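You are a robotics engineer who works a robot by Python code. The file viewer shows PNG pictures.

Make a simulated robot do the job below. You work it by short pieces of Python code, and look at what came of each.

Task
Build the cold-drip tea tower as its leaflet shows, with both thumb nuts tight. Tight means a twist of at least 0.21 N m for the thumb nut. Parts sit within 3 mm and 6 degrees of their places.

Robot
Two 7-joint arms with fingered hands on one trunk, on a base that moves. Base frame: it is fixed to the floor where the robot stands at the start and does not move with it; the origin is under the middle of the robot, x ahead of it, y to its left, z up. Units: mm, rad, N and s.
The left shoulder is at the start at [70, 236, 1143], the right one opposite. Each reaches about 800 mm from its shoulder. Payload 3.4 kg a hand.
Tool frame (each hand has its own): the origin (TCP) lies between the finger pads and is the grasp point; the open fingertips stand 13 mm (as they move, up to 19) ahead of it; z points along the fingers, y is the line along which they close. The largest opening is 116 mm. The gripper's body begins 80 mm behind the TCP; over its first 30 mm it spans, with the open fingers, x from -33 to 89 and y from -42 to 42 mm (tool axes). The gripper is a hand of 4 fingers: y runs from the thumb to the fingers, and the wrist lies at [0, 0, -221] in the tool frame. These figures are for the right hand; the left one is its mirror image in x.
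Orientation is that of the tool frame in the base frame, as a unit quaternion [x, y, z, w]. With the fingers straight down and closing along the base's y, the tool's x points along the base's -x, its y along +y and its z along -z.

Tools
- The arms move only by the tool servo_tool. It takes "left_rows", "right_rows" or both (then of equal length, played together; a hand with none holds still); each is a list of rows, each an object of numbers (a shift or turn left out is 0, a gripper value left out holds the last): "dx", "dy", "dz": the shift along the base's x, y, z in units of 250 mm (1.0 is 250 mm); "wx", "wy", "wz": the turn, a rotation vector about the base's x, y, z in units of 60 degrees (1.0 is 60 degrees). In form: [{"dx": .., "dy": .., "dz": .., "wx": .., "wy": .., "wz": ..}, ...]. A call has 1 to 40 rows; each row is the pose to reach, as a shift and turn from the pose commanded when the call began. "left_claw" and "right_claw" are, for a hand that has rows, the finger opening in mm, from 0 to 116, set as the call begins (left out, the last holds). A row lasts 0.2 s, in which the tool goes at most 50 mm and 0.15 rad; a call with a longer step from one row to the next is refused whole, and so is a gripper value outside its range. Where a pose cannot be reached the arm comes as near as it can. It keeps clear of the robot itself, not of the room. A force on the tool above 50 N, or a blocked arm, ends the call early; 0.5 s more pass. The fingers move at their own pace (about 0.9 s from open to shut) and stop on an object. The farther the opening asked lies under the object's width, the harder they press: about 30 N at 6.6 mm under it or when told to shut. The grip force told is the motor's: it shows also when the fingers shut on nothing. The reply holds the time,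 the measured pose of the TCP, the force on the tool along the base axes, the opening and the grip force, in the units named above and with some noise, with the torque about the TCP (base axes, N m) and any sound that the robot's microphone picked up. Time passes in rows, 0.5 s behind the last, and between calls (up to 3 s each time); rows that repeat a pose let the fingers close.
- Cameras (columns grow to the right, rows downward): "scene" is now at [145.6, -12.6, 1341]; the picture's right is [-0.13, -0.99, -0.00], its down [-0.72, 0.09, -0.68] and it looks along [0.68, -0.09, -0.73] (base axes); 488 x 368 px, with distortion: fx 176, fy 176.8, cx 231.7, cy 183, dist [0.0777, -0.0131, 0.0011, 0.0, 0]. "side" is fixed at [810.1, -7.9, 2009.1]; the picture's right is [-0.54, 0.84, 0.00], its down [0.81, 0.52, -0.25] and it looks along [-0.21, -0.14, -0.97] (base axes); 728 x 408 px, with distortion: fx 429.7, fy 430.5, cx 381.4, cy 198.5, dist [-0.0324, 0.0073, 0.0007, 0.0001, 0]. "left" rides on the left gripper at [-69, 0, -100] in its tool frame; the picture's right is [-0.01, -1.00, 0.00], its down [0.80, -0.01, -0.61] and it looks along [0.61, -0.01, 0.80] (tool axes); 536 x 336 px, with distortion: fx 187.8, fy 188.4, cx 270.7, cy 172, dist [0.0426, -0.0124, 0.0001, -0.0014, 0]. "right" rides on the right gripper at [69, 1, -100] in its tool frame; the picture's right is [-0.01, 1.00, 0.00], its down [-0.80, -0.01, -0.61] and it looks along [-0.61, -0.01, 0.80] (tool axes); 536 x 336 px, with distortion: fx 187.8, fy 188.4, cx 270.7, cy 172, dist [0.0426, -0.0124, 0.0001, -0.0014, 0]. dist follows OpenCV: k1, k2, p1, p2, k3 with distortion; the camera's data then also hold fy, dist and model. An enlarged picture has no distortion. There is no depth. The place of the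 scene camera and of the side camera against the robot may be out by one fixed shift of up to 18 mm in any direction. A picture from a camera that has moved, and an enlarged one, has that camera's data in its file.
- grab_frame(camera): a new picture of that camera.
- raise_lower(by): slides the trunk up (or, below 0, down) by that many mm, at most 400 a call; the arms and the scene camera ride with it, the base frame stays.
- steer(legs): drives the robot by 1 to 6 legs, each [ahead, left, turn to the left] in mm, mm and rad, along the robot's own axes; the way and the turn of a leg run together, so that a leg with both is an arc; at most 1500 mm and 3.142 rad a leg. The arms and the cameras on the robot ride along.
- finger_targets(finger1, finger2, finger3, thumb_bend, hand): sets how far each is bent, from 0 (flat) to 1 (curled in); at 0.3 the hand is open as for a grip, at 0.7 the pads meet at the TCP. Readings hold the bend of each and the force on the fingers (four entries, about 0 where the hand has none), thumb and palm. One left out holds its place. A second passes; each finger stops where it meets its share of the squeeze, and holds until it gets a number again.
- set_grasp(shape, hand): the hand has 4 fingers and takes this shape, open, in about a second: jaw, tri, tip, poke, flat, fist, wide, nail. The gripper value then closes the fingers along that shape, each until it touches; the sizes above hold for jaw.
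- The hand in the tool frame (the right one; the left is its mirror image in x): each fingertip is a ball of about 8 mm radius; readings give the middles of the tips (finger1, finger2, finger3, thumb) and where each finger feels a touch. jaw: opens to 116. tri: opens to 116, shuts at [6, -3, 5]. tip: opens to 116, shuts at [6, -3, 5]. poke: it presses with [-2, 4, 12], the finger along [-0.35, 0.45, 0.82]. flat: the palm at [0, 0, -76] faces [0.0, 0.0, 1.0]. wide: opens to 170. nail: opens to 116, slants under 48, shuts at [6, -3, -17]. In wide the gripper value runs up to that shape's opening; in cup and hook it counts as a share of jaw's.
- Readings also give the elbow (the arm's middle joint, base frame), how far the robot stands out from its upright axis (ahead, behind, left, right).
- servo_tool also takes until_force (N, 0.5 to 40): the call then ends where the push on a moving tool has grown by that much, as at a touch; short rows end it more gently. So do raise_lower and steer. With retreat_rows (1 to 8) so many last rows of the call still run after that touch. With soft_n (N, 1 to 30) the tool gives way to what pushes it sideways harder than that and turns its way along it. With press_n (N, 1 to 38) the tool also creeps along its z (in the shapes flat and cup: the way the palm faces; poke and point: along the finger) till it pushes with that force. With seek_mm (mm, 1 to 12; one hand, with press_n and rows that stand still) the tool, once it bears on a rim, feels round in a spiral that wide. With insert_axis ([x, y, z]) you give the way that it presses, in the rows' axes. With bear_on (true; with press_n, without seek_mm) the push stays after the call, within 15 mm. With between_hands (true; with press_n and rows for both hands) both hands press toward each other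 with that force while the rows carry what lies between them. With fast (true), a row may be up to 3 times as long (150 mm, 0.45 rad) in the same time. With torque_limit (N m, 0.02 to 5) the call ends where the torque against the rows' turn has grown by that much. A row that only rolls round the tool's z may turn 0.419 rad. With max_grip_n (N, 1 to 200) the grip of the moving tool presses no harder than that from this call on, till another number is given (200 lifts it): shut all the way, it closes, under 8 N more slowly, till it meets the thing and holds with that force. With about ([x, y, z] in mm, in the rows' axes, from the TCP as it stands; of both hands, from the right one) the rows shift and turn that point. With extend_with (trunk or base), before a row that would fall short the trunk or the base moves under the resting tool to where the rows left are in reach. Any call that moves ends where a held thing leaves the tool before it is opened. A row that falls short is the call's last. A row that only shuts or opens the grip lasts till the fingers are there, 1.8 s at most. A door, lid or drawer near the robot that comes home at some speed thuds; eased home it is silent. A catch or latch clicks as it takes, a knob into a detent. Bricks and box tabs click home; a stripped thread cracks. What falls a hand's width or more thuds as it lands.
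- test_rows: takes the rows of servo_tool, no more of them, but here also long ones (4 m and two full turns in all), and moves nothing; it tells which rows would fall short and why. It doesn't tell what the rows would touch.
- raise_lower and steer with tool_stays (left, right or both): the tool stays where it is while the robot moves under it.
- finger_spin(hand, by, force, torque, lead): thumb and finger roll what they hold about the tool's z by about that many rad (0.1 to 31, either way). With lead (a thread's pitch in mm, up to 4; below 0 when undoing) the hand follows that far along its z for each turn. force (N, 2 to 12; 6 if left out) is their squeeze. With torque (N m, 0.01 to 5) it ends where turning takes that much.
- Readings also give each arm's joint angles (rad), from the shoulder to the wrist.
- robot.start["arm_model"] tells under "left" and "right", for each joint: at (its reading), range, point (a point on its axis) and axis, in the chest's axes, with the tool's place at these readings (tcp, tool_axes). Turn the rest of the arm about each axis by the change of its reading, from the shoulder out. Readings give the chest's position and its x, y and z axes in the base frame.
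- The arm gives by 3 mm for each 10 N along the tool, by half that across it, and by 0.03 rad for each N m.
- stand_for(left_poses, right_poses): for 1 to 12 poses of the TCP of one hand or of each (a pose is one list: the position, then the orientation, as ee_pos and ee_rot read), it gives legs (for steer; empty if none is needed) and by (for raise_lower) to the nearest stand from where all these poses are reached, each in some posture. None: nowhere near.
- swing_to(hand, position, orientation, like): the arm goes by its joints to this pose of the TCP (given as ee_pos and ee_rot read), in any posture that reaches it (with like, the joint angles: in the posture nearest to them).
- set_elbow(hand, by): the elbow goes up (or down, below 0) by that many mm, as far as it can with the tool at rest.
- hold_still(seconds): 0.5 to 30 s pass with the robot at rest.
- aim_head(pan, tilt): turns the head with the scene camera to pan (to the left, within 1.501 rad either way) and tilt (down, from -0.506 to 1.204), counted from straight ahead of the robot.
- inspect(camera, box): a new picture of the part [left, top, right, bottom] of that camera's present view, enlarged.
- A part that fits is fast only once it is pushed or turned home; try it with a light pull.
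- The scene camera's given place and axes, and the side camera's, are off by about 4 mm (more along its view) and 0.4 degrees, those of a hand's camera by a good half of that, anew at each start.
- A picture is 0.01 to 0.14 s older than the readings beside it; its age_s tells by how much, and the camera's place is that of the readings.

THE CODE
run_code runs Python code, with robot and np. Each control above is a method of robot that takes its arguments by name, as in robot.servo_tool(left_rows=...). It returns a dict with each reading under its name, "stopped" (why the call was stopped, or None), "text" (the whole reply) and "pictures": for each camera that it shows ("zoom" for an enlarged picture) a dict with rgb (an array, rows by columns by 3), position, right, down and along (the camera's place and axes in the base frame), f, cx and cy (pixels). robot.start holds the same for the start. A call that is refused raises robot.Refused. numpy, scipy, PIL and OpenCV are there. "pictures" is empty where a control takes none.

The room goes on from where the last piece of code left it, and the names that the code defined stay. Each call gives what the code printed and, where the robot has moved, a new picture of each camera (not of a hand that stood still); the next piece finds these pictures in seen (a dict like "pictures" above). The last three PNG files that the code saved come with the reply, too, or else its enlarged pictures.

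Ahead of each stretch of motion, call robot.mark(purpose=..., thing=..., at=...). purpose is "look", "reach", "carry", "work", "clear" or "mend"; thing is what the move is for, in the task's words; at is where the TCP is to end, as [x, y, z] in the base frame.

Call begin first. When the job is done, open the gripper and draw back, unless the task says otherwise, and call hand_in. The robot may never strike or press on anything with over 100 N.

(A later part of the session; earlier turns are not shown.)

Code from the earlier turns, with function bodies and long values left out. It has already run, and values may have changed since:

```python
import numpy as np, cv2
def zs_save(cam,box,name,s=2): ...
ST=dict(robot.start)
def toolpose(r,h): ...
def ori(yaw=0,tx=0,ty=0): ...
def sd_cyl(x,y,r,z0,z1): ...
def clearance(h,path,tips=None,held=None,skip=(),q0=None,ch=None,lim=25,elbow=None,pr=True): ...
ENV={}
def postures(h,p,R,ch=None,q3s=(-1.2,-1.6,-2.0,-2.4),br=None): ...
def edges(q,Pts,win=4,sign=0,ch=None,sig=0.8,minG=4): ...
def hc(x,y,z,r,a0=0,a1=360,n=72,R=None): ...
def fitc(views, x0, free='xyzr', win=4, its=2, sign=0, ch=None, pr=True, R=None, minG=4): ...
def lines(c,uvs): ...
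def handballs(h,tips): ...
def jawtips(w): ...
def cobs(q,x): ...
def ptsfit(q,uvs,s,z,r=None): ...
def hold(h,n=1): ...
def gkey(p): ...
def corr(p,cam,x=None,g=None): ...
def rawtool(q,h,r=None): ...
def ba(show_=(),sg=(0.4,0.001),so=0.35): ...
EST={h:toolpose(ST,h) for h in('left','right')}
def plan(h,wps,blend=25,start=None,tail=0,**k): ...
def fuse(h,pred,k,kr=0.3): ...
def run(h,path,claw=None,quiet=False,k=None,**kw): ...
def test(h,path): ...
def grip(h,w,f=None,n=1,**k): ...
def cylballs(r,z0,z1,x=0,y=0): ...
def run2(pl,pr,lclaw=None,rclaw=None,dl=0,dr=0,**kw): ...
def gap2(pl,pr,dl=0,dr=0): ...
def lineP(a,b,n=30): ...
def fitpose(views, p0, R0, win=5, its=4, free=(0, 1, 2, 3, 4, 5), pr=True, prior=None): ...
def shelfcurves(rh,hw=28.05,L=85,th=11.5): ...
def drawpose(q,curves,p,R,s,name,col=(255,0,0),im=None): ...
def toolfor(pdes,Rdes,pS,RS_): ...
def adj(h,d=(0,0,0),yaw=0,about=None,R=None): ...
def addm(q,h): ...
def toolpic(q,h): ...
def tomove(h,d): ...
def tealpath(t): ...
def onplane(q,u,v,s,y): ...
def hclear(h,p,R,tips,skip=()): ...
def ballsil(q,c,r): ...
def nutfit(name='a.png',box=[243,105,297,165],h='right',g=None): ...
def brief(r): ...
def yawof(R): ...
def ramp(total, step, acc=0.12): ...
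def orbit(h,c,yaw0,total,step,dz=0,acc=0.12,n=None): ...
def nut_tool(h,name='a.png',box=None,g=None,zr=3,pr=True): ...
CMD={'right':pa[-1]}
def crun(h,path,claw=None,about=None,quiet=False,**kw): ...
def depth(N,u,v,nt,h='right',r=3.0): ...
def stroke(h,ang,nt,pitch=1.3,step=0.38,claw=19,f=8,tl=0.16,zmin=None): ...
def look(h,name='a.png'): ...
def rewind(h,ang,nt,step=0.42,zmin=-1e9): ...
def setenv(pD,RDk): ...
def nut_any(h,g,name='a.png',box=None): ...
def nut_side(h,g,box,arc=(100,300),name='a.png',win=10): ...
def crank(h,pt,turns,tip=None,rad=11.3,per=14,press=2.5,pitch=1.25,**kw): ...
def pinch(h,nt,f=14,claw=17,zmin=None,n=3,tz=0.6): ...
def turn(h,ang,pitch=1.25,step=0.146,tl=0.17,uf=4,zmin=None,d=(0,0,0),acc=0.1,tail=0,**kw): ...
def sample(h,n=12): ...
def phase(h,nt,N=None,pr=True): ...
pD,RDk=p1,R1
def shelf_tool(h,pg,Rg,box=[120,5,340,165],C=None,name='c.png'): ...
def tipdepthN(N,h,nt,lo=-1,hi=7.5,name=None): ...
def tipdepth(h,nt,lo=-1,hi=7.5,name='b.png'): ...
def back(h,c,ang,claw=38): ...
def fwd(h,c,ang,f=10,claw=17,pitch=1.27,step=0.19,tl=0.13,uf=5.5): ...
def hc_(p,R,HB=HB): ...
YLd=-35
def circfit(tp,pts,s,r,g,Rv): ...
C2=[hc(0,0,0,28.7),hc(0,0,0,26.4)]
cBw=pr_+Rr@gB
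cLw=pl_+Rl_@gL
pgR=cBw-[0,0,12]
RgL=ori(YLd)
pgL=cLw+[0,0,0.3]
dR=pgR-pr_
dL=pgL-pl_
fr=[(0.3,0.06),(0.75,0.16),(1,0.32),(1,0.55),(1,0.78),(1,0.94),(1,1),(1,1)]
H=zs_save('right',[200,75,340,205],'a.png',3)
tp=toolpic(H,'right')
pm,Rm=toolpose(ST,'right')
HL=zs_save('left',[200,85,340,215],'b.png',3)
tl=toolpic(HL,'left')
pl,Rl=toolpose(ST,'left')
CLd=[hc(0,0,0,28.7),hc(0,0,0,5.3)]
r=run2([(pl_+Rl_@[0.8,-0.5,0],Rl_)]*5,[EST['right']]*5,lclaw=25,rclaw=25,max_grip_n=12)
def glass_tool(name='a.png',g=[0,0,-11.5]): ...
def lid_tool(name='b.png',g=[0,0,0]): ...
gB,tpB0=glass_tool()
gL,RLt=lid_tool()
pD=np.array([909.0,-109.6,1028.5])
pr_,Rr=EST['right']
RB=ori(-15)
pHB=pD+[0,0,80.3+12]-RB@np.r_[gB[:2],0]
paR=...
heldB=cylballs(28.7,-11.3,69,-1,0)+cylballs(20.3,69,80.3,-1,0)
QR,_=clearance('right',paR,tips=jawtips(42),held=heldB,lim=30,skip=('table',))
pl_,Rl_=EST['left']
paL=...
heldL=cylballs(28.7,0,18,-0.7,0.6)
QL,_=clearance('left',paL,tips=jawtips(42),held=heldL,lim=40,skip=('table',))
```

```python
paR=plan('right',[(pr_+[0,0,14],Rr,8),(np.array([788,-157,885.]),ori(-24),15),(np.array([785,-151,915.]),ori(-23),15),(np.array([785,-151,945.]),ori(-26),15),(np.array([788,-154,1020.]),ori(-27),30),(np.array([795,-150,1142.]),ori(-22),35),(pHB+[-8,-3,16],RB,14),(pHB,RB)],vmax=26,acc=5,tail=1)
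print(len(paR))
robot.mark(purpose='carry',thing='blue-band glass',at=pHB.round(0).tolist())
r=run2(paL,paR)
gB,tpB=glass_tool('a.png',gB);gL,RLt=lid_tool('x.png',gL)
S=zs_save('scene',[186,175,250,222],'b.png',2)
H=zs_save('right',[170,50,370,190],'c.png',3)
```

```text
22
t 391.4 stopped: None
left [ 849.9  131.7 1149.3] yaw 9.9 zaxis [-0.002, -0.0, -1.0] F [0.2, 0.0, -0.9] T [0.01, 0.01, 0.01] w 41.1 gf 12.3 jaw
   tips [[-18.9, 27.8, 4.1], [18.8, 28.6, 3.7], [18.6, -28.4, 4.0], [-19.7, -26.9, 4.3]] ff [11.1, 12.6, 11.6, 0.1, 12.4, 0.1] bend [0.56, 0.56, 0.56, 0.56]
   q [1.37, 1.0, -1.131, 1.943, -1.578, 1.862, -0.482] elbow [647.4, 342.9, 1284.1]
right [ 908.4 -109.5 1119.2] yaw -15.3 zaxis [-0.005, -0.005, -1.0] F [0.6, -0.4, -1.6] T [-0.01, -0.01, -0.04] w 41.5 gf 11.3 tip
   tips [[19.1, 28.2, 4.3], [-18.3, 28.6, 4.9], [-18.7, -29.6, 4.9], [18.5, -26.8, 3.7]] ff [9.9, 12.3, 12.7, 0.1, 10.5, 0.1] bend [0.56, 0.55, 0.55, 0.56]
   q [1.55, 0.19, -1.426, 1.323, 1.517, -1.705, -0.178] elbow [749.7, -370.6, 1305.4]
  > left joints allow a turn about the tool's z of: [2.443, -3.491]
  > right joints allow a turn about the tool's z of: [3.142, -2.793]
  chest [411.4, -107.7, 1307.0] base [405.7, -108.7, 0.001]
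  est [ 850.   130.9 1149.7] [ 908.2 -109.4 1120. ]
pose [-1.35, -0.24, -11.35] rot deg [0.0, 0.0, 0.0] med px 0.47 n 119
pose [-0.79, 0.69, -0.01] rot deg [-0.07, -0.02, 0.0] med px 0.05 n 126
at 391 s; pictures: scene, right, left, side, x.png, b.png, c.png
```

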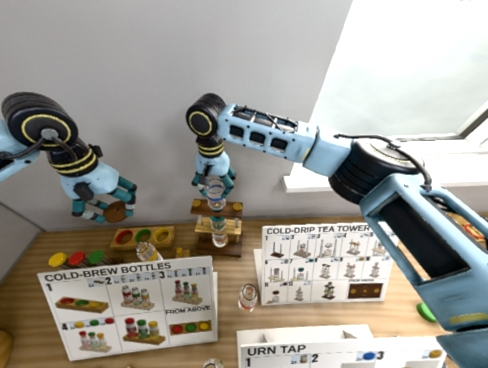

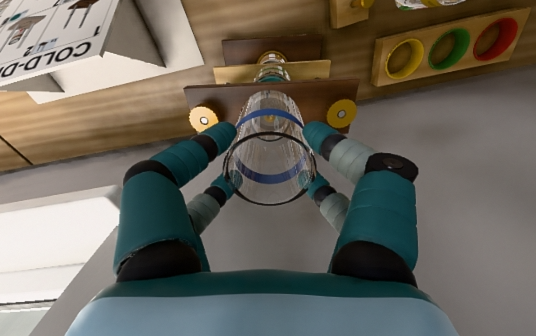

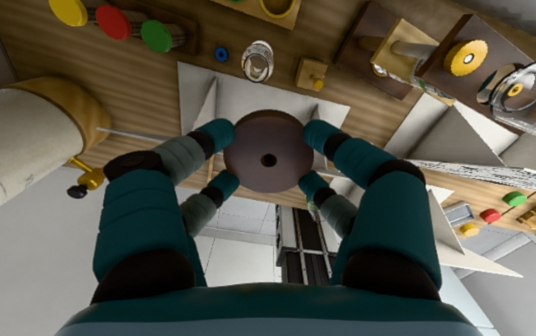

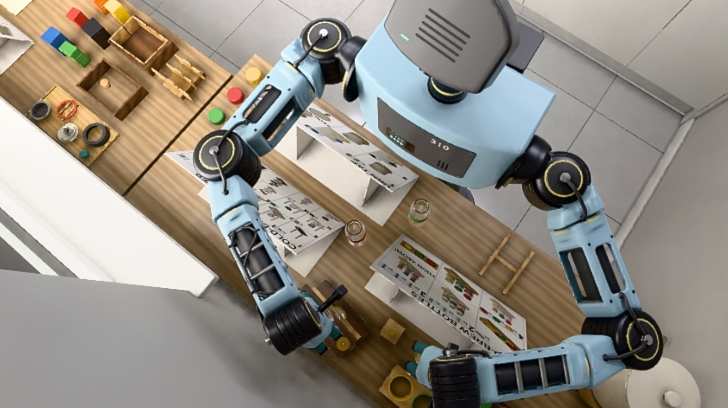

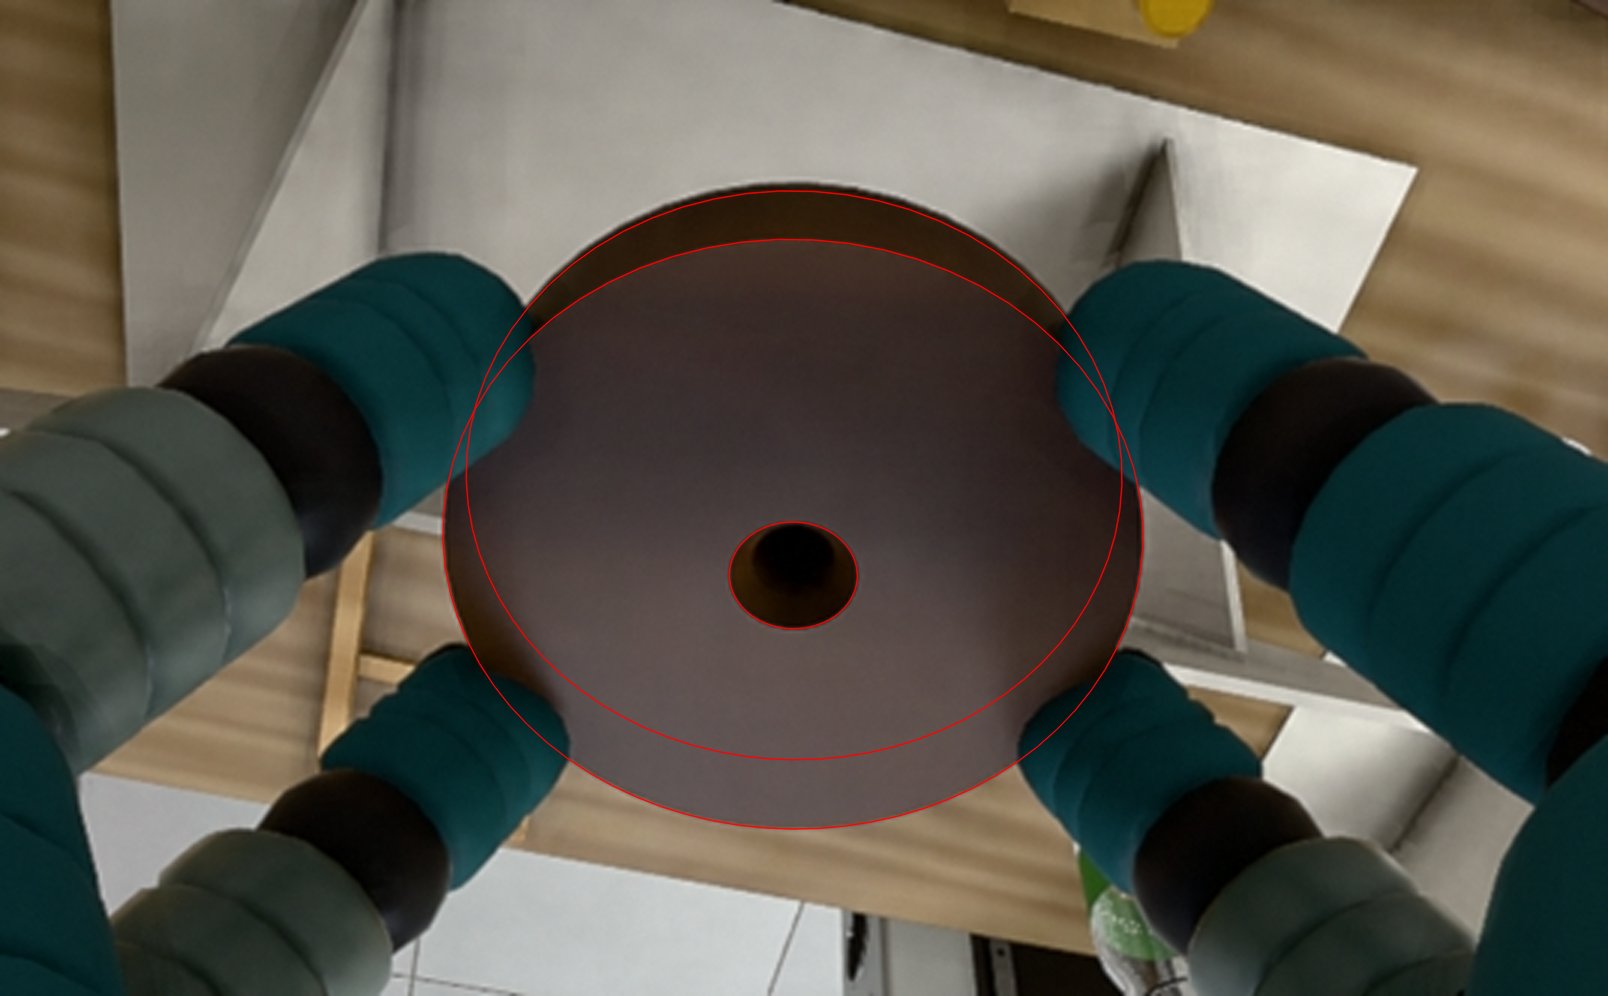

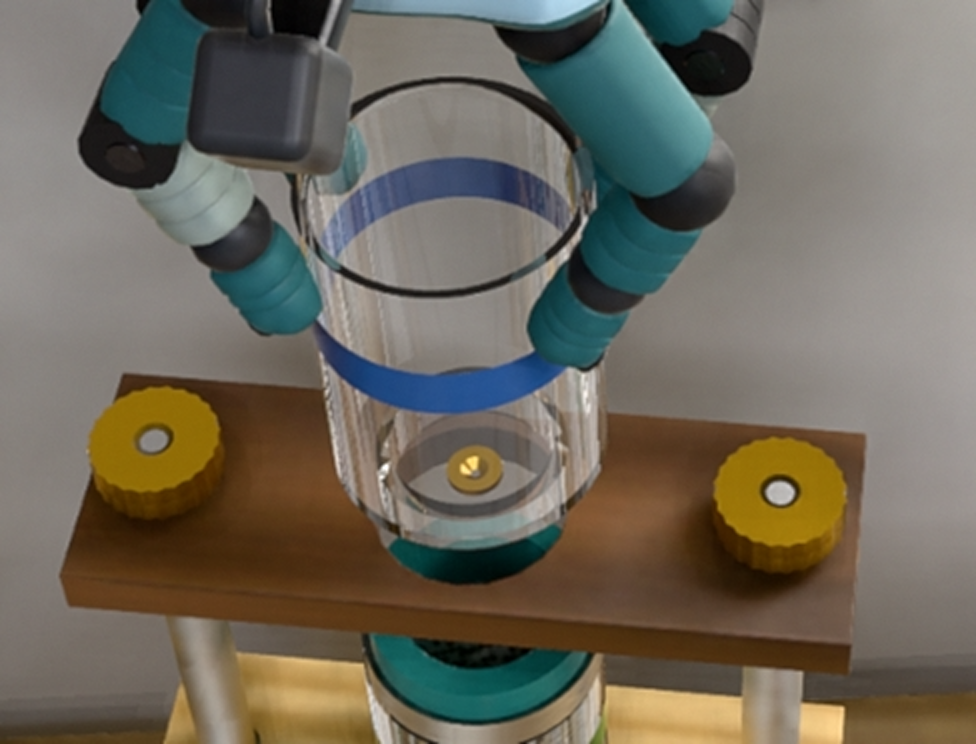

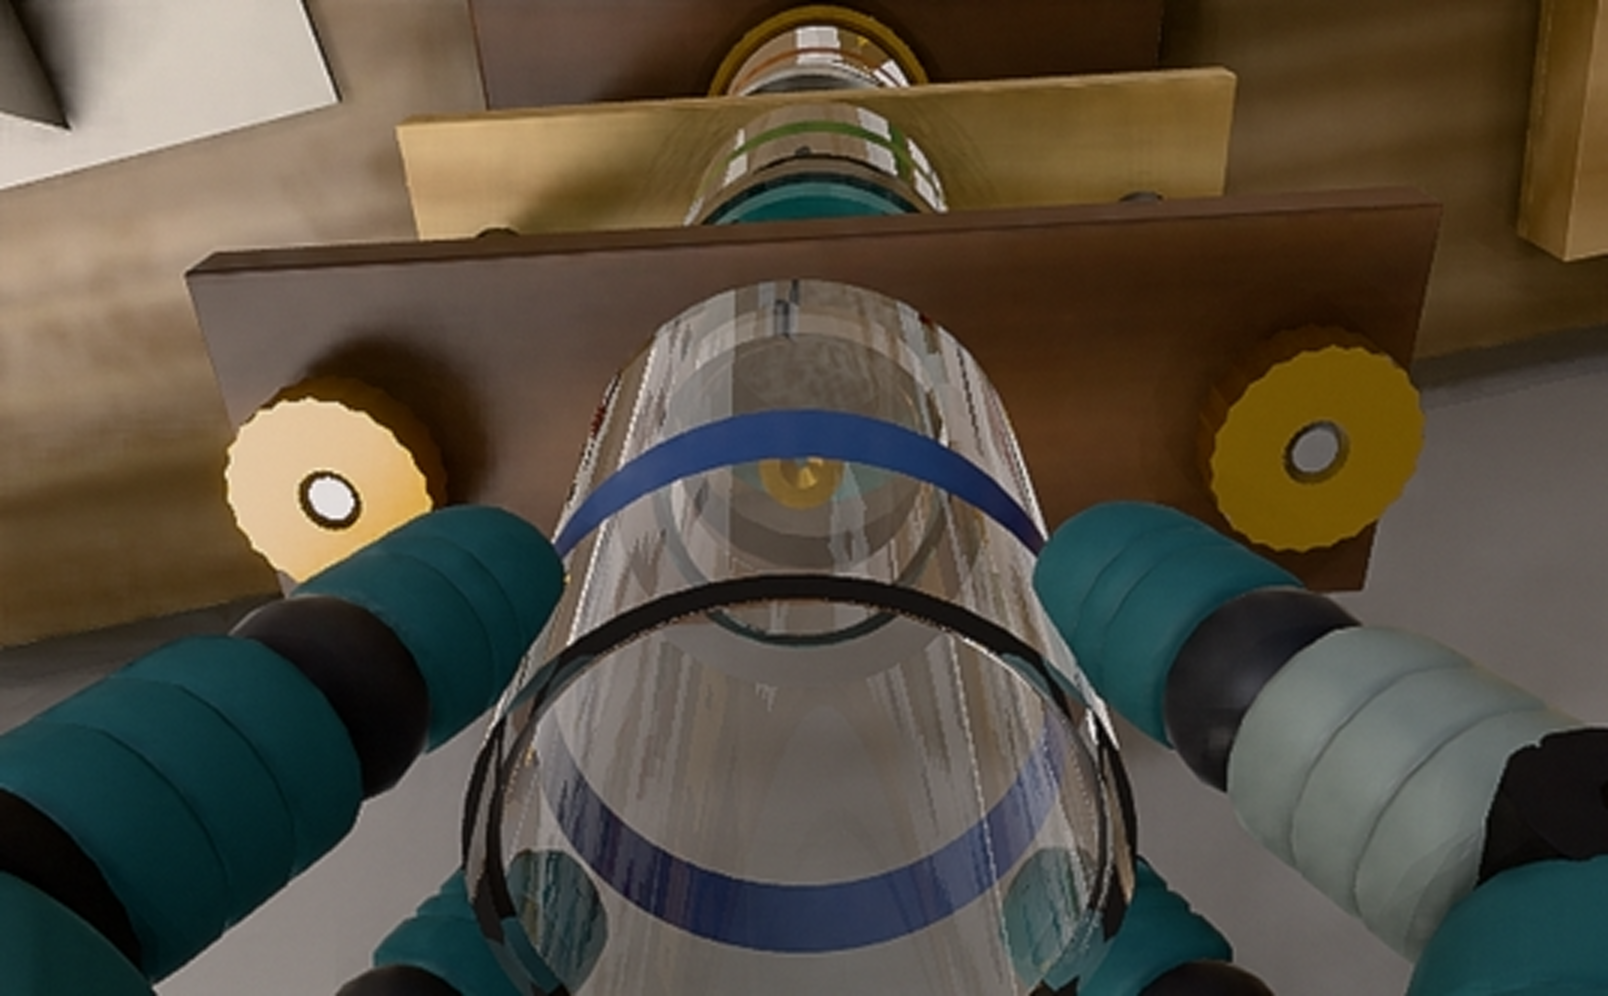

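```python
tp=toolpic(H,'right');pm,Rm=toolpose(ST,'right')
Cs=[lineP([-83,28,0],[83,28,0],80),lineP([-85,2,0],[-85,26,0],20),lineP([85,5,0],[85,26,0],20),lineP([72,-28,0],[84,-28,0],10)]
Cn=[hc(-68,0,14.3,4.37),hc(68.8,0.6,14.3,4.37)]
pw,Rw=fitpose([(tp,Cs)],Rm.T@(pD-pm),Rm.T@RDk,win=6,free=(0,1,2,5),its=5)
im=drawpose(tp,Cs+Cn+[hc(0,0,0,21.3)],pw,Rw,3,None)
Cg=C2+[hc(0,0,-80.5,28.7,-50,50,40)]
pg,Rg=fitpose([(tp,Cg)],gB,np.diag([1.,-1,-1]),win=3,free=(0,1,2,3,4),its=5)
drawpose(tp,Cg+[hc(0,0,-91.5,20.3),hc(0,0,-91.5,6)],pg,Rg,3,'c.png',col=(0,255,0),im=im)
ft=pg+Rg@[0,0,-91.5];print('foot',ft,'hole',pw,'axis',Rg[:,2].round(3),'shelf n',Rw[:,2].round(3))
# scene
ps_,Rs_=fitpose([(S,[lineP([-83,28,0],[83,28,0],80),lineP([-85,-26,0],[-85,26,0],20),lineP([85,5,0],[85,26,0],20),hc(0,0,0,21.3,40,140,30)])],pD,RDk,win=6,free=(0,1,5))
im=drawpose(S,[hc(0,0,0,21.3)]+Cs,ps_,Rs_,2,None)
off=Rm@(ft-pw);print('foot - hole (base)',off)
drawpose(S,C2+[hc(0,0,-80.5,28.7),hc(0,0,-91.5,20.3),hc(0,0,-91.5,6)],ps_+Rm@(pg-pw),Rm@Rg,2,'b.png',col=(0,255,0),im=im)
```

```text
pose [-1.05, 1.33, 93.02] rot deg [0.0, -0.0, -0.79] med px 0.27 n 125
pose [-1.31, -0.24, -11.51] rot deg [0.1, 0.36, -0.0] med px 0.21 n 110
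foot [-0.7 -0.4 80. ] hole [-1.   1.3 93. ] axis [-0.  0. -1.] shelf n [ 0. -0. -1.]
pose [910.06, -109.43, 1028.5] rot deg [0.0, 0.0, 0.47] med px 0.17 n 129
foot - hole (base) [-0.7 -1.5 13. ]
at 391 s; pictures: c.png, b.png
```

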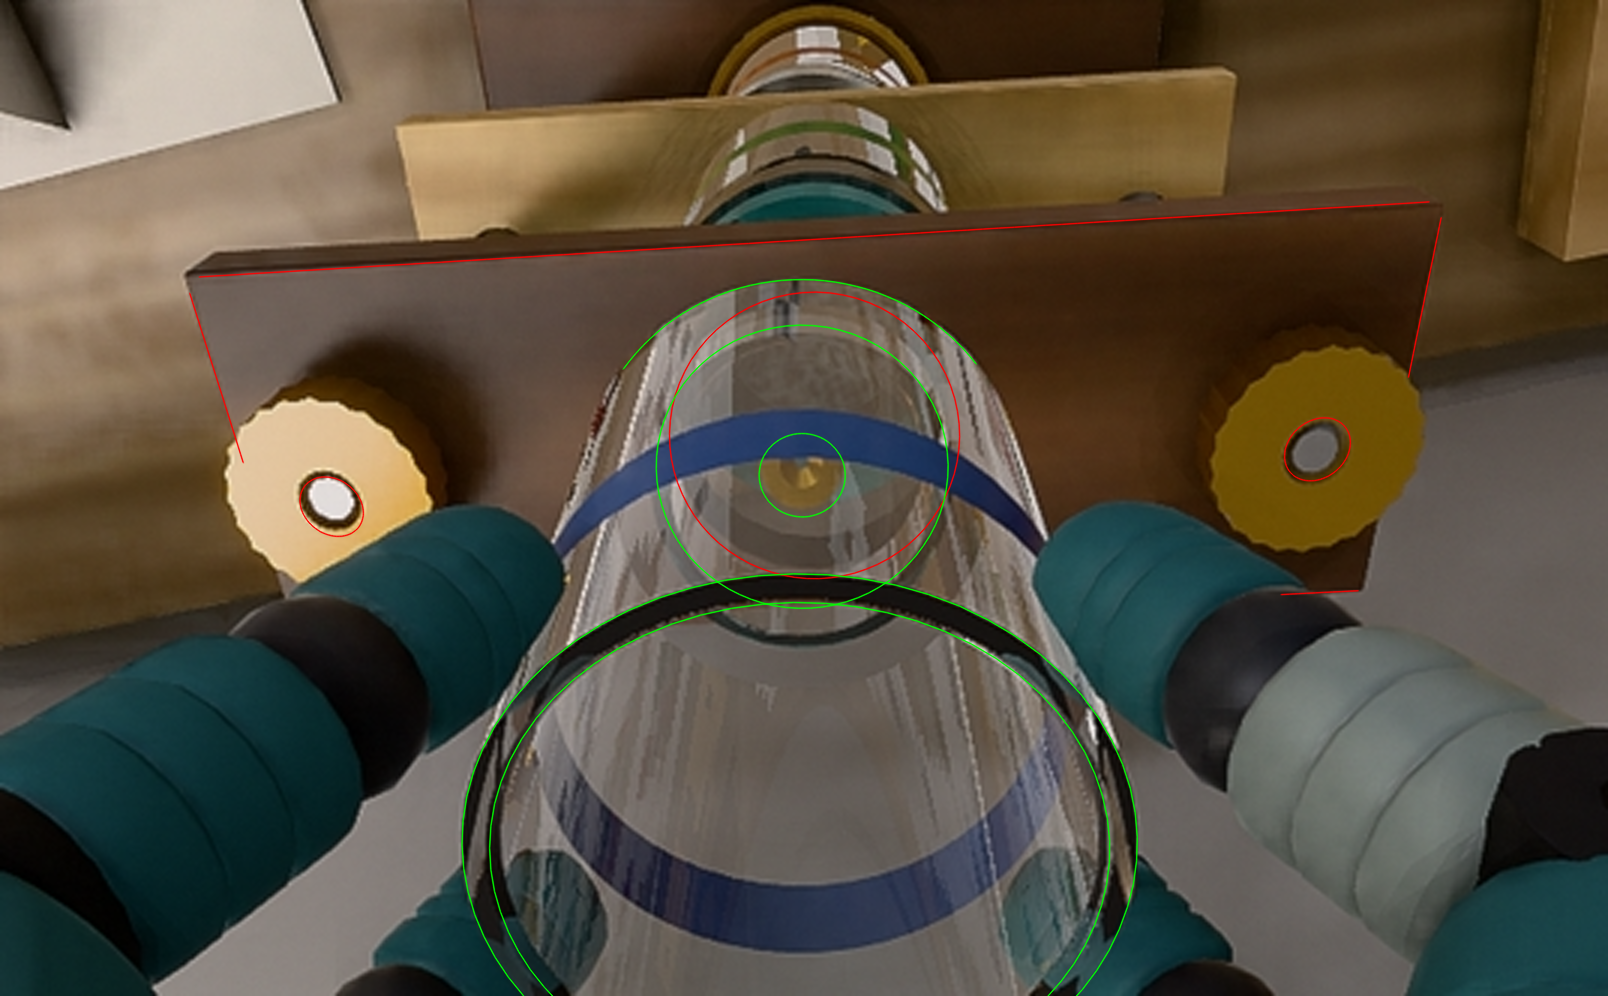

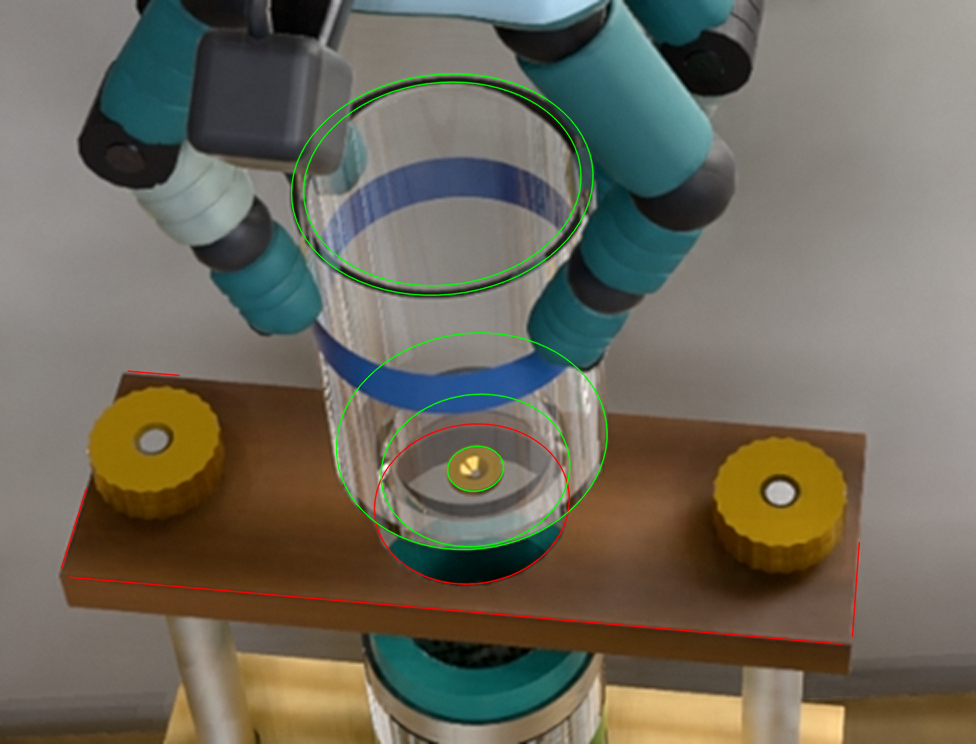

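```python
h='right';CMD[h]=EST[h];p,R=CMD[h];dl=np.array([0.7,1.5,0])
robot.mark(purpose='carry',thing='blue-band glass',at=(p+dl-[0,0,24]).round(0).tolist())
pa=[(p+dl-[0,0,z],R) for z in (2,6,9.5,12,14.5,17,19.5,21.5,23,24.5,26,27)]
r=crun(h,pa,until_force=3.5)
H=zs_save('right',[160,55,380,205],'a.png',3);tp=toolpic(H,'right')
pw2,Rw2=fitpose([(tp,Cs[:3])],pw-R.T@(CMD[h][0]-p),Rw,win=6,free=(0,1,2,5),its=5);im=drawpose(tp,Cs+Cn,pw2,Rw2,3,None)
pg2,Rg2=fitpose([(tp,Cg)],pg,Rg,win=3,free=(0,1,2,3,4),its=5);drawpose(tp,Cg,pg2,Rg2,3,'a.png',col=(0,255,0),im=im)
print('body bottom - shelf',pg2+Rg2@[0,0,-80.5]-pw2)
S=zs_save('scene',[186,178,250,225],'b.png',2)
```

```text
t 394.2 stopped stopped in row 12 (right hand): the force on the tool changed by as much as was asked; the commanded pose now lies on the row's line, as far along as the tool got | yaw -15.3 cmd -15.1 pos-cmd [ 0.9  0.8 -0. ] z 1097.2 F [-0.2 -0.6 -0.7] Ftool [ 0.  -0.6  0.7] Tz -0.020 Tstud -0.032 ff [10.2, 12.6, 12.9, 0.0, 11.3, 0.0] w 41.8 q7 -0.18
pose [-0.96, -0.6, 69.7] rot deg [0.0, 0.0, 0.01] med px 0.30 n 114
pose [-1.27, -0.64, -11.76] rot deg [-0.32, -0.3, -0.0] med px 0.30 n 136
body bottom - shelf [-0.2  0.3 -1. ]
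at 394 s; pictures: scene, right, side, a.png, b.png
```

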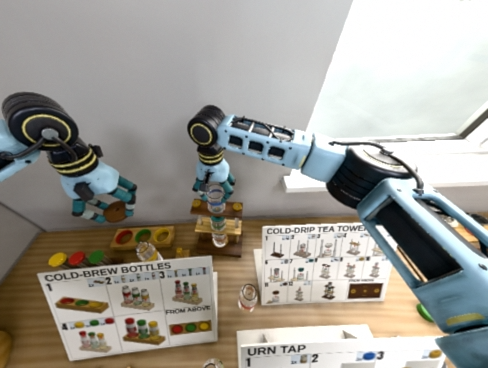

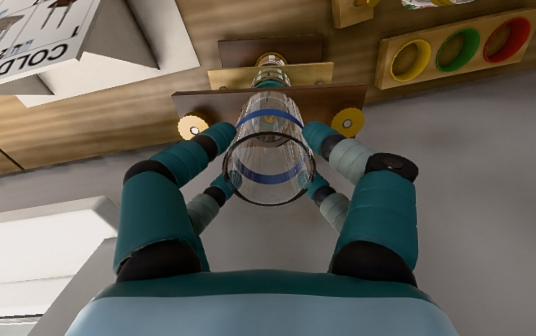

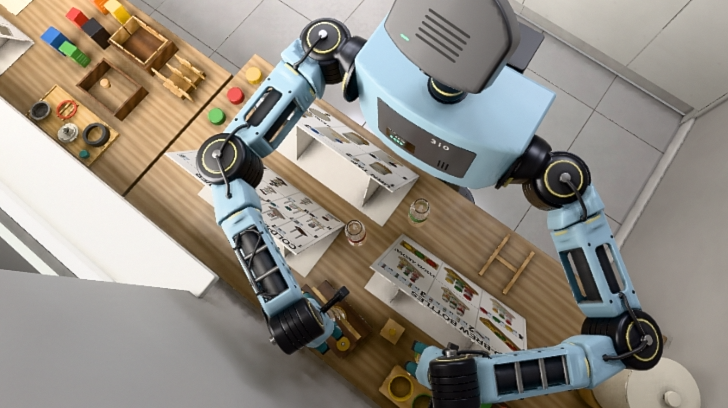

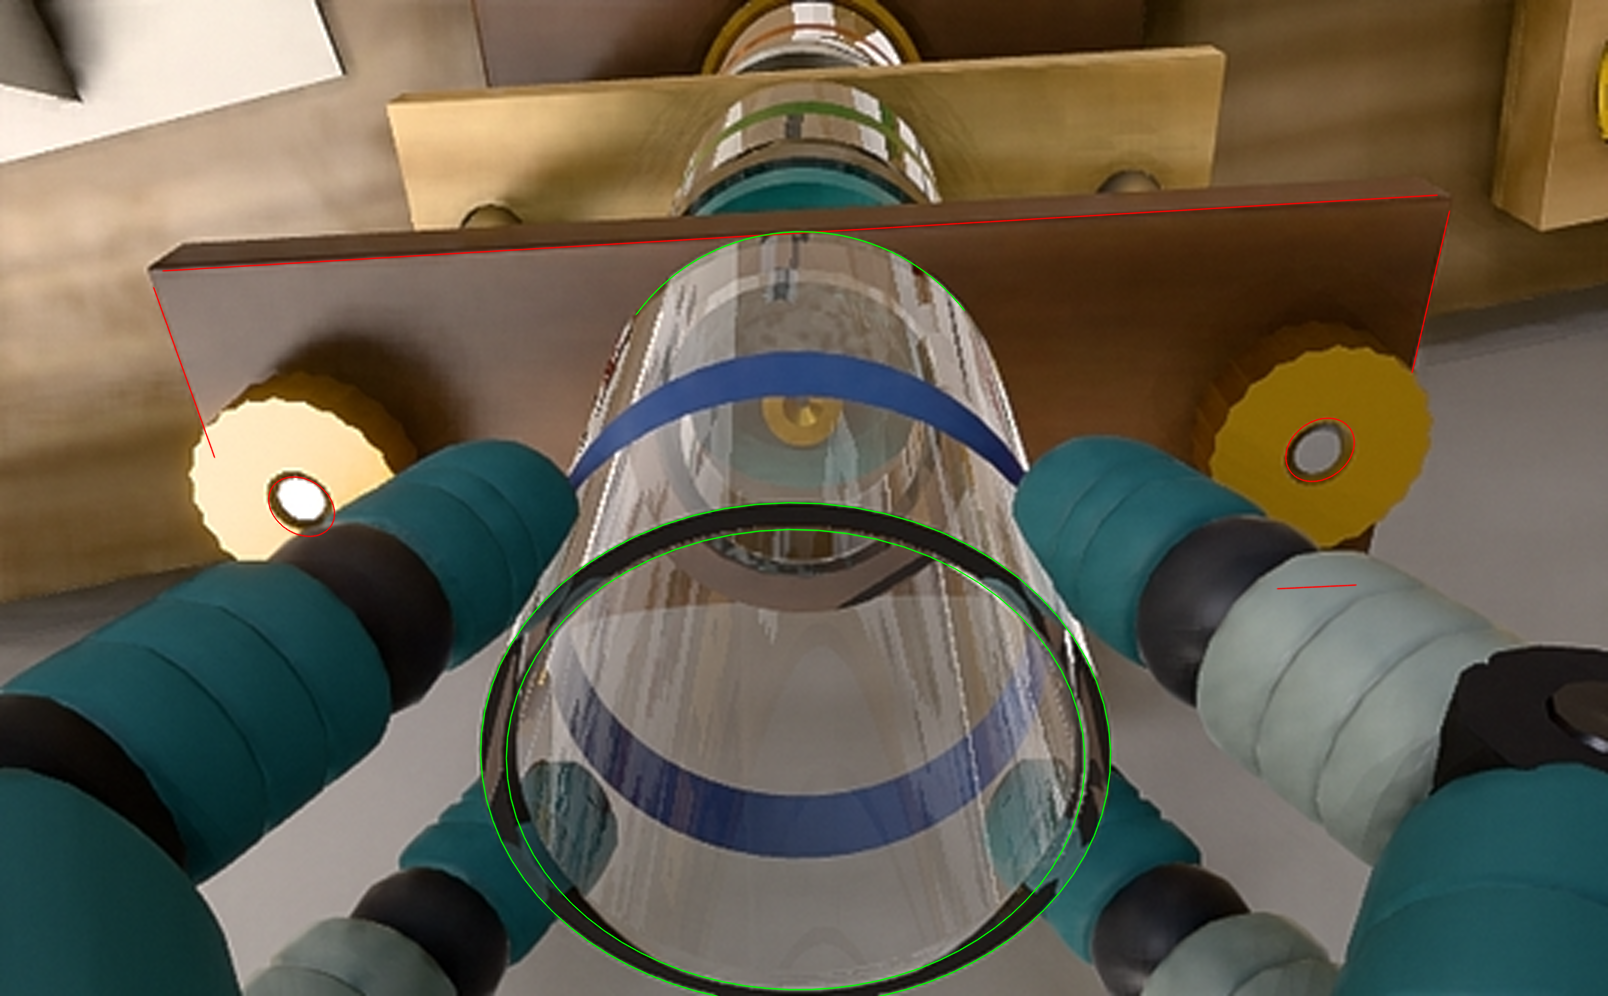

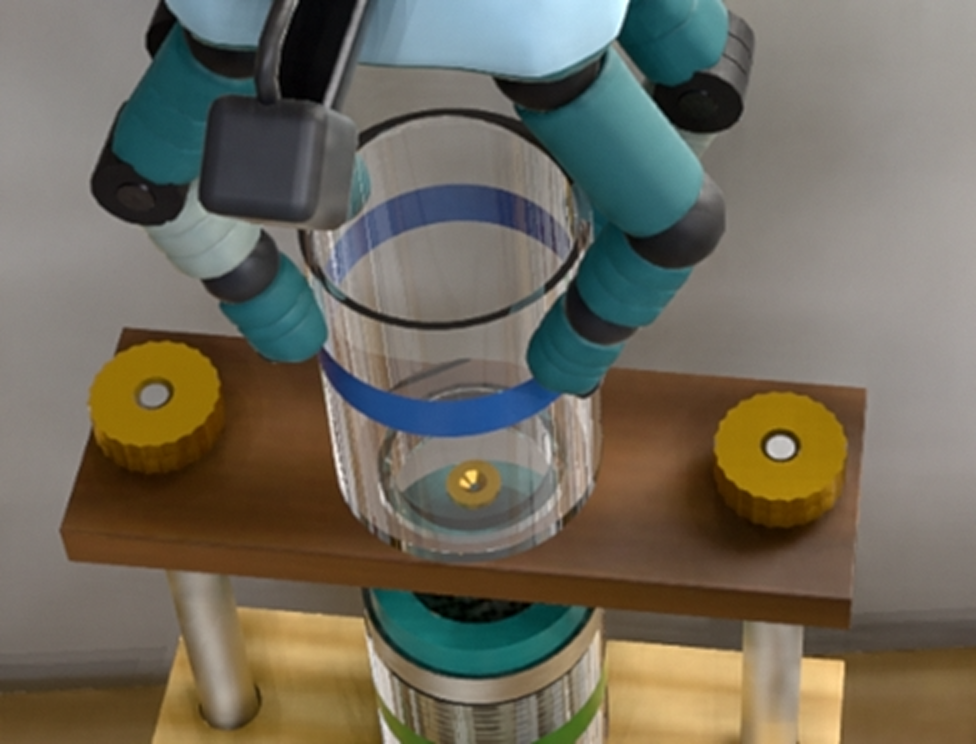

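```python
ENV['blue']=sd_cyl(pD[0]+0.3,pD[1],28.7,1028.5,1109.3)
p,R=CMD['right'];EST['right']=CMD['right']
paR=plan('right',[(p+[0,0,62],R,22),(np.array([860,-240,1165.]),ori(-15),60),(np.array([740,-400,1130.]),ori(-15))],vmax=36,acc=8,tail=1)
clearance('right',paR,tips=jawtips(58),lim=40)
RLd=ori(50);pHL=np.array([909.4,-109.5,1109.3+17.5+13])-RLd@np.r_[gL[:2],0]
paL=plan('left',[(np.array([895,-50,1156.]),ori(45),40),(pHL,RLd)],vmax=34,acc=7,tail=1)
clearance('left',paL,tips=jawtips(42),held=heldL,lim=40);gap2(paL,paR,dl=9,dr=3);print(test('left',paL),test('right',paR))
```

```text
rows 16 ik err 0.0 q end [1.43, 1.49, -1.25, 2.37, 1.69, -1.7, -0.43] elbow [ 526.8 -613.8 1309.8]
   [(2.8, 'fingers', 'blue', 0)]
rows 13 ik err 0.0 q end [1.49, 0.15, -1.28, 1.29, -1.73, 1.82, 0.41] elbow [ 753.   141.9 1291.8]
   [(12.5, 'held', 'blue', 12), (17.7, 'fingers', 'blue', 12)]
gap between arms 125 at row 5
left hand would fall short: row 8, 9, 10, 11, 12, 13 (row 8: the arm would meet the other arm; short by 14.0 mm and 0.035 rad; the last pose is in reach with the trunk moved by -250.0 mm; with extend_with the robot looks for a place from which the rows are in reach) every row is in reach
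at 394 s; pictures: scene, side
```

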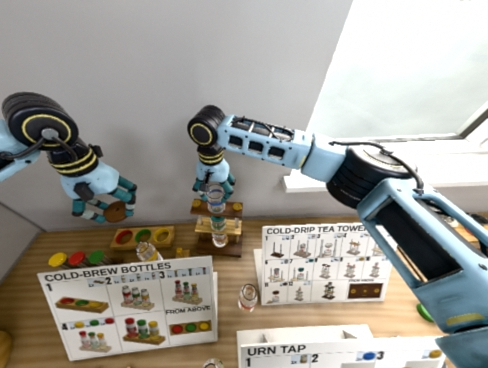

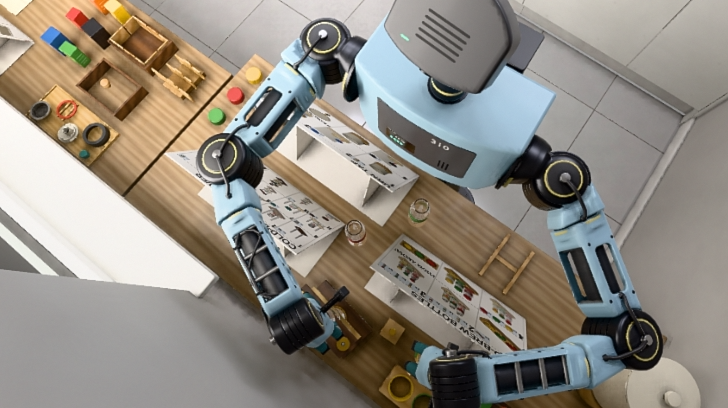

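```python
paR=plan('right',[(p+[0,0,62],R,22),(np.array([865,-220,1165.]),ori(-15),60),(np.array([770,-350,1150.]),ori(-15))],vmax=36,acc=8,tail=0)
robot.mark(purpose='clear',thing='blue-band glass',at=paR[-1][0].round(0).tolist())
r=crun('right',[(p,R)]*2+paR,claw=60)
S=zs_save('scene',[186,175,250,225],'b.png',2);G=zs_save('side',[285,280,365,360],'a.png',2)
CsS=[lineP([-83,28,0],[-30,28,0],40),lineP([30,28,0],[83,28,0],40),lineP([-85,-26,0],[-85,26,0],20),lineP([85,5,0],[85,26,0],20),lineP([-83,-28,0],[-35,-28,0],30)]
CsG=[lineP([-83,28,0],[83,28,0],60),lineP([-85,-26,0],[-85,26,0],20),lineP([85,-26,0],[85,26,0],20),lineP([-83,-28,0],[-35,-28,0],30),lineP([83,-28,0],[35,-28,0],30)]
pS_,RS_=fitpose([(S,CsS),(G,CsG)],pD,RDk,win=4,free=(0,1,2,5))
pRim,_=fitpose([(S,C2),(G,C2)],pS_+[0,0,80.5],np.eye(3),win=2.5,free=(0,1,2));print('rim - shelf',pRim-pS_)
for q,n in((S,'b.png'),(G,'a.png')): drawpose(q,C2,pRim,np.eye(3),2,n,im=drawpose(q,CsG,pS_,RS_,2,None))
```

```text
t 399.5 stopped None | yaw -15.3 cmd -15.0 pos-cmd [-0.1  1.1  0.6] z 1150.6 F [-0.1 -1.2 -0.1] Ftool [-0.2 -1.2  0.1] Tz 0.040 Tstud 0.018 ff [0.1, 0.0, 0.0, 0.1, 0.0, 0.1] w 59.9 q7 -0.25
pose [909.07, -109.84, 1030.37] rot deg [0.0, 0.0, 0.31] med px 0.30 n 257
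pose [909.8, -109.46, 1109.57] rot deg [0.0, 0.0, 0.0] med px 0.33 n 207
rim - shelf [ 0.7  0.4 79.2]
at 399 s; pictures: scene, right, side, b.png, a.png
```

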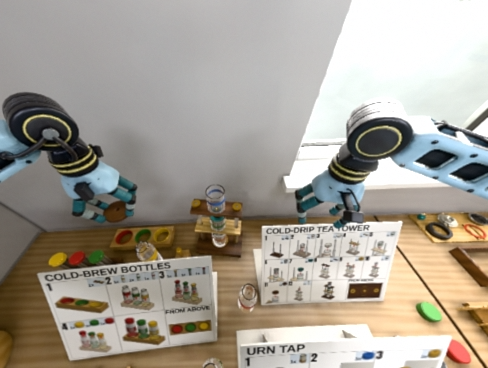

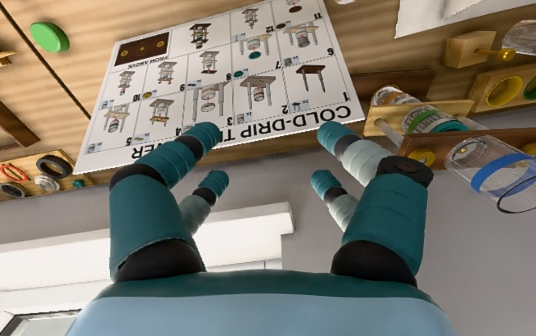

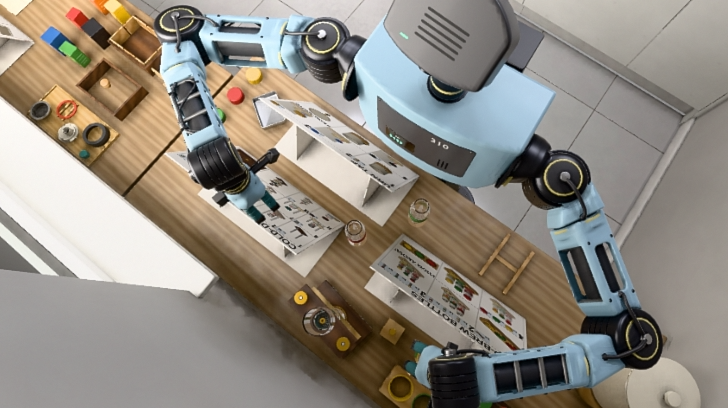

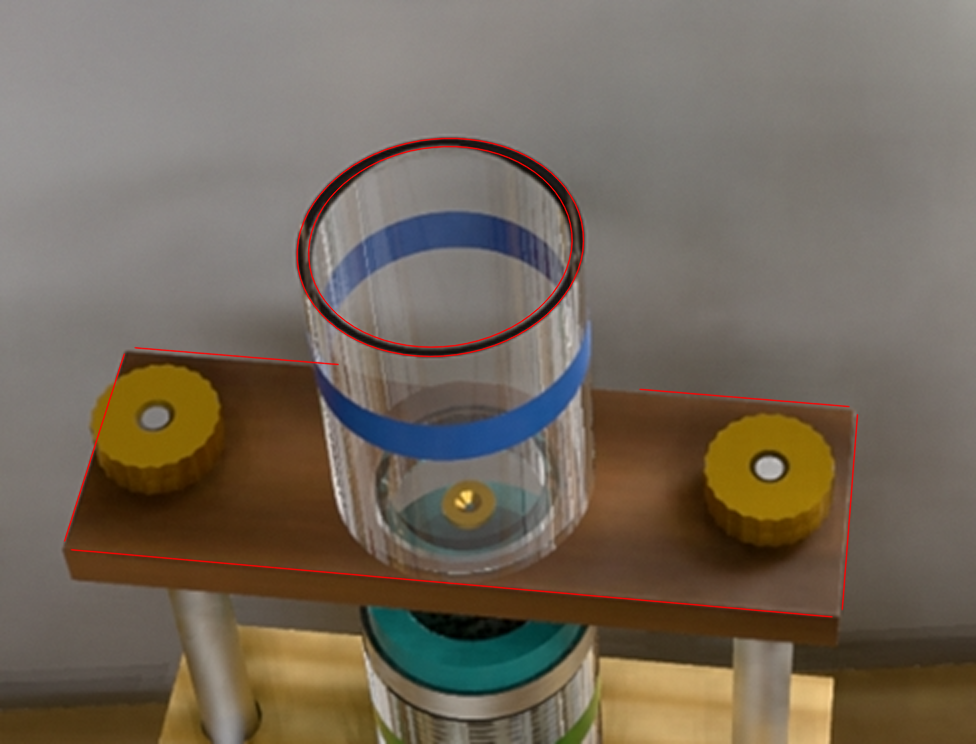

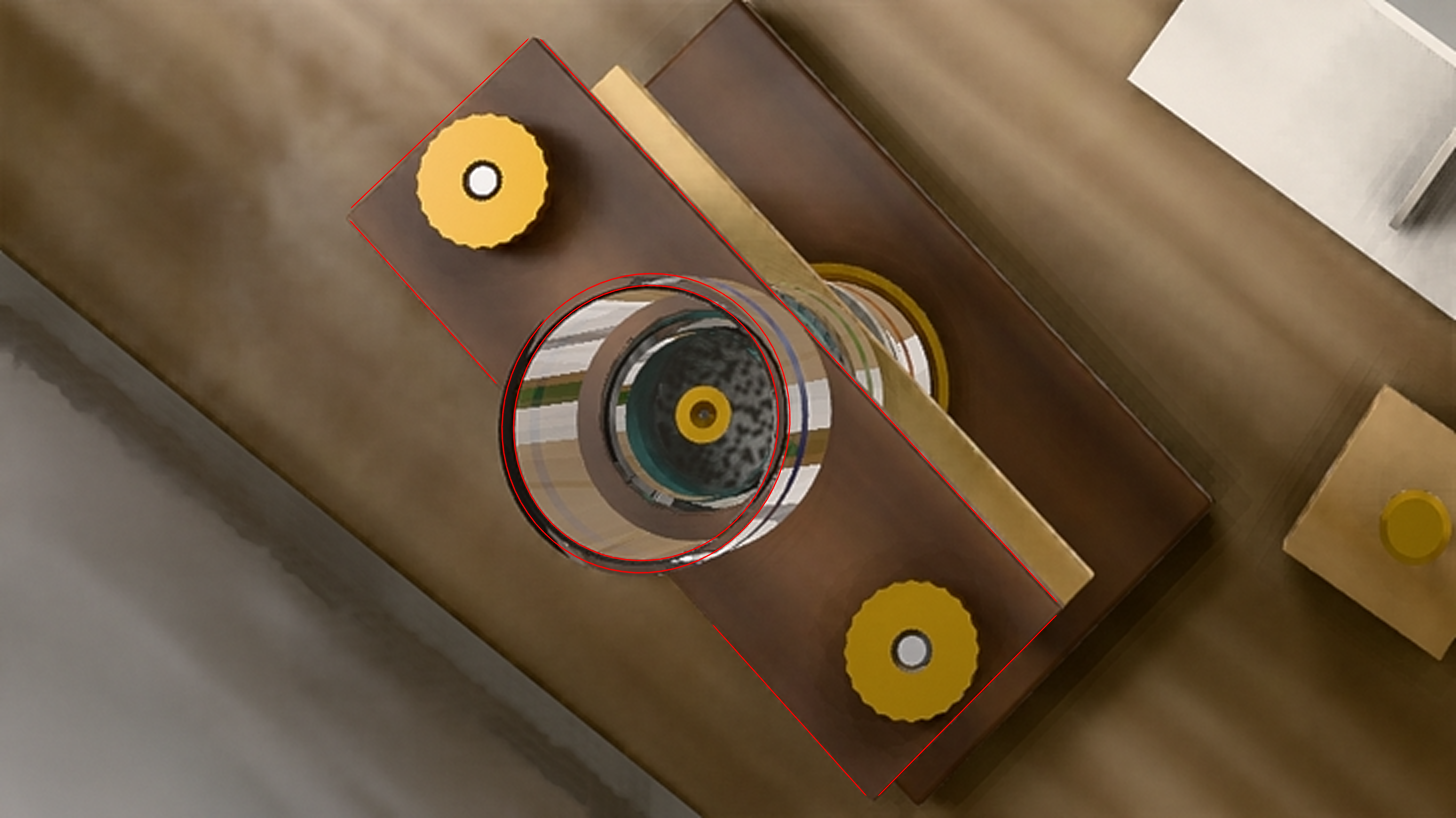

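```python
EST['right']=CMD['right'];CMD['left']=EST['left']
pHL=np.array([909.8,-109.5,1109.4+17.5+12])-RLd@np.r_[gL[:2],0]
paL=plan('left',[(np.array([895,-50,1154.]),ori(45),40),(pHL,RLd)],vmax=34,acc=7,tail=1)
print(test('left',paL))
robot.mark(purpose='carry',thing='lid',at=pHL.round(0).tolist())
r=crun('left',paL)
HL=zs_save('left',[190,45,350,205],'a.png',3);tl=toolpic(HL,'left');pl,Rl=toolpose(ST,'left')
gL,RLt=fitpose([(tl,CLd)],gL,RLt,win=4,free=(0,1,2,3,4))
rim=Rl.T@(pRim-pl);print('rim expected',rim)
drawpose(tl,C2+[hc(0,0,-80.5,28.7)],rim,Rl.T,3,'a.png',im=drawpose(tl,CLd,gL,RLt,3,None,col=(0,255,0)))
S=zs_save('scene',[192,170,240,212],'b.png',2)
HR=zs_save('right',[420,120,536,240],'c.png',2)
```

```text
every row is in reach
t 403.6 stopped None | yaw 49.9 cmd 50.0 pos-cmd [ 0.2 -0.9 -1.1] z 1137.8 F [ 0.1  0.6 -0.4] Ftool [-0.5  0.3  0.4] Tz 0.030 Tstud 0.024 ff [11.1, 12.9, 11.7, 0.0, 12.6, 0.1] w 41.5 q7 0.42
pose [-0.78, 0.67, 0.08] rot deg [-0.07, 0.44, 0.0] med px 0.09 n 124
rim expected [-1.4  1.5 28.2]
at 404 s; pictures: scene, left, side, a.png, b.png, c.png
```

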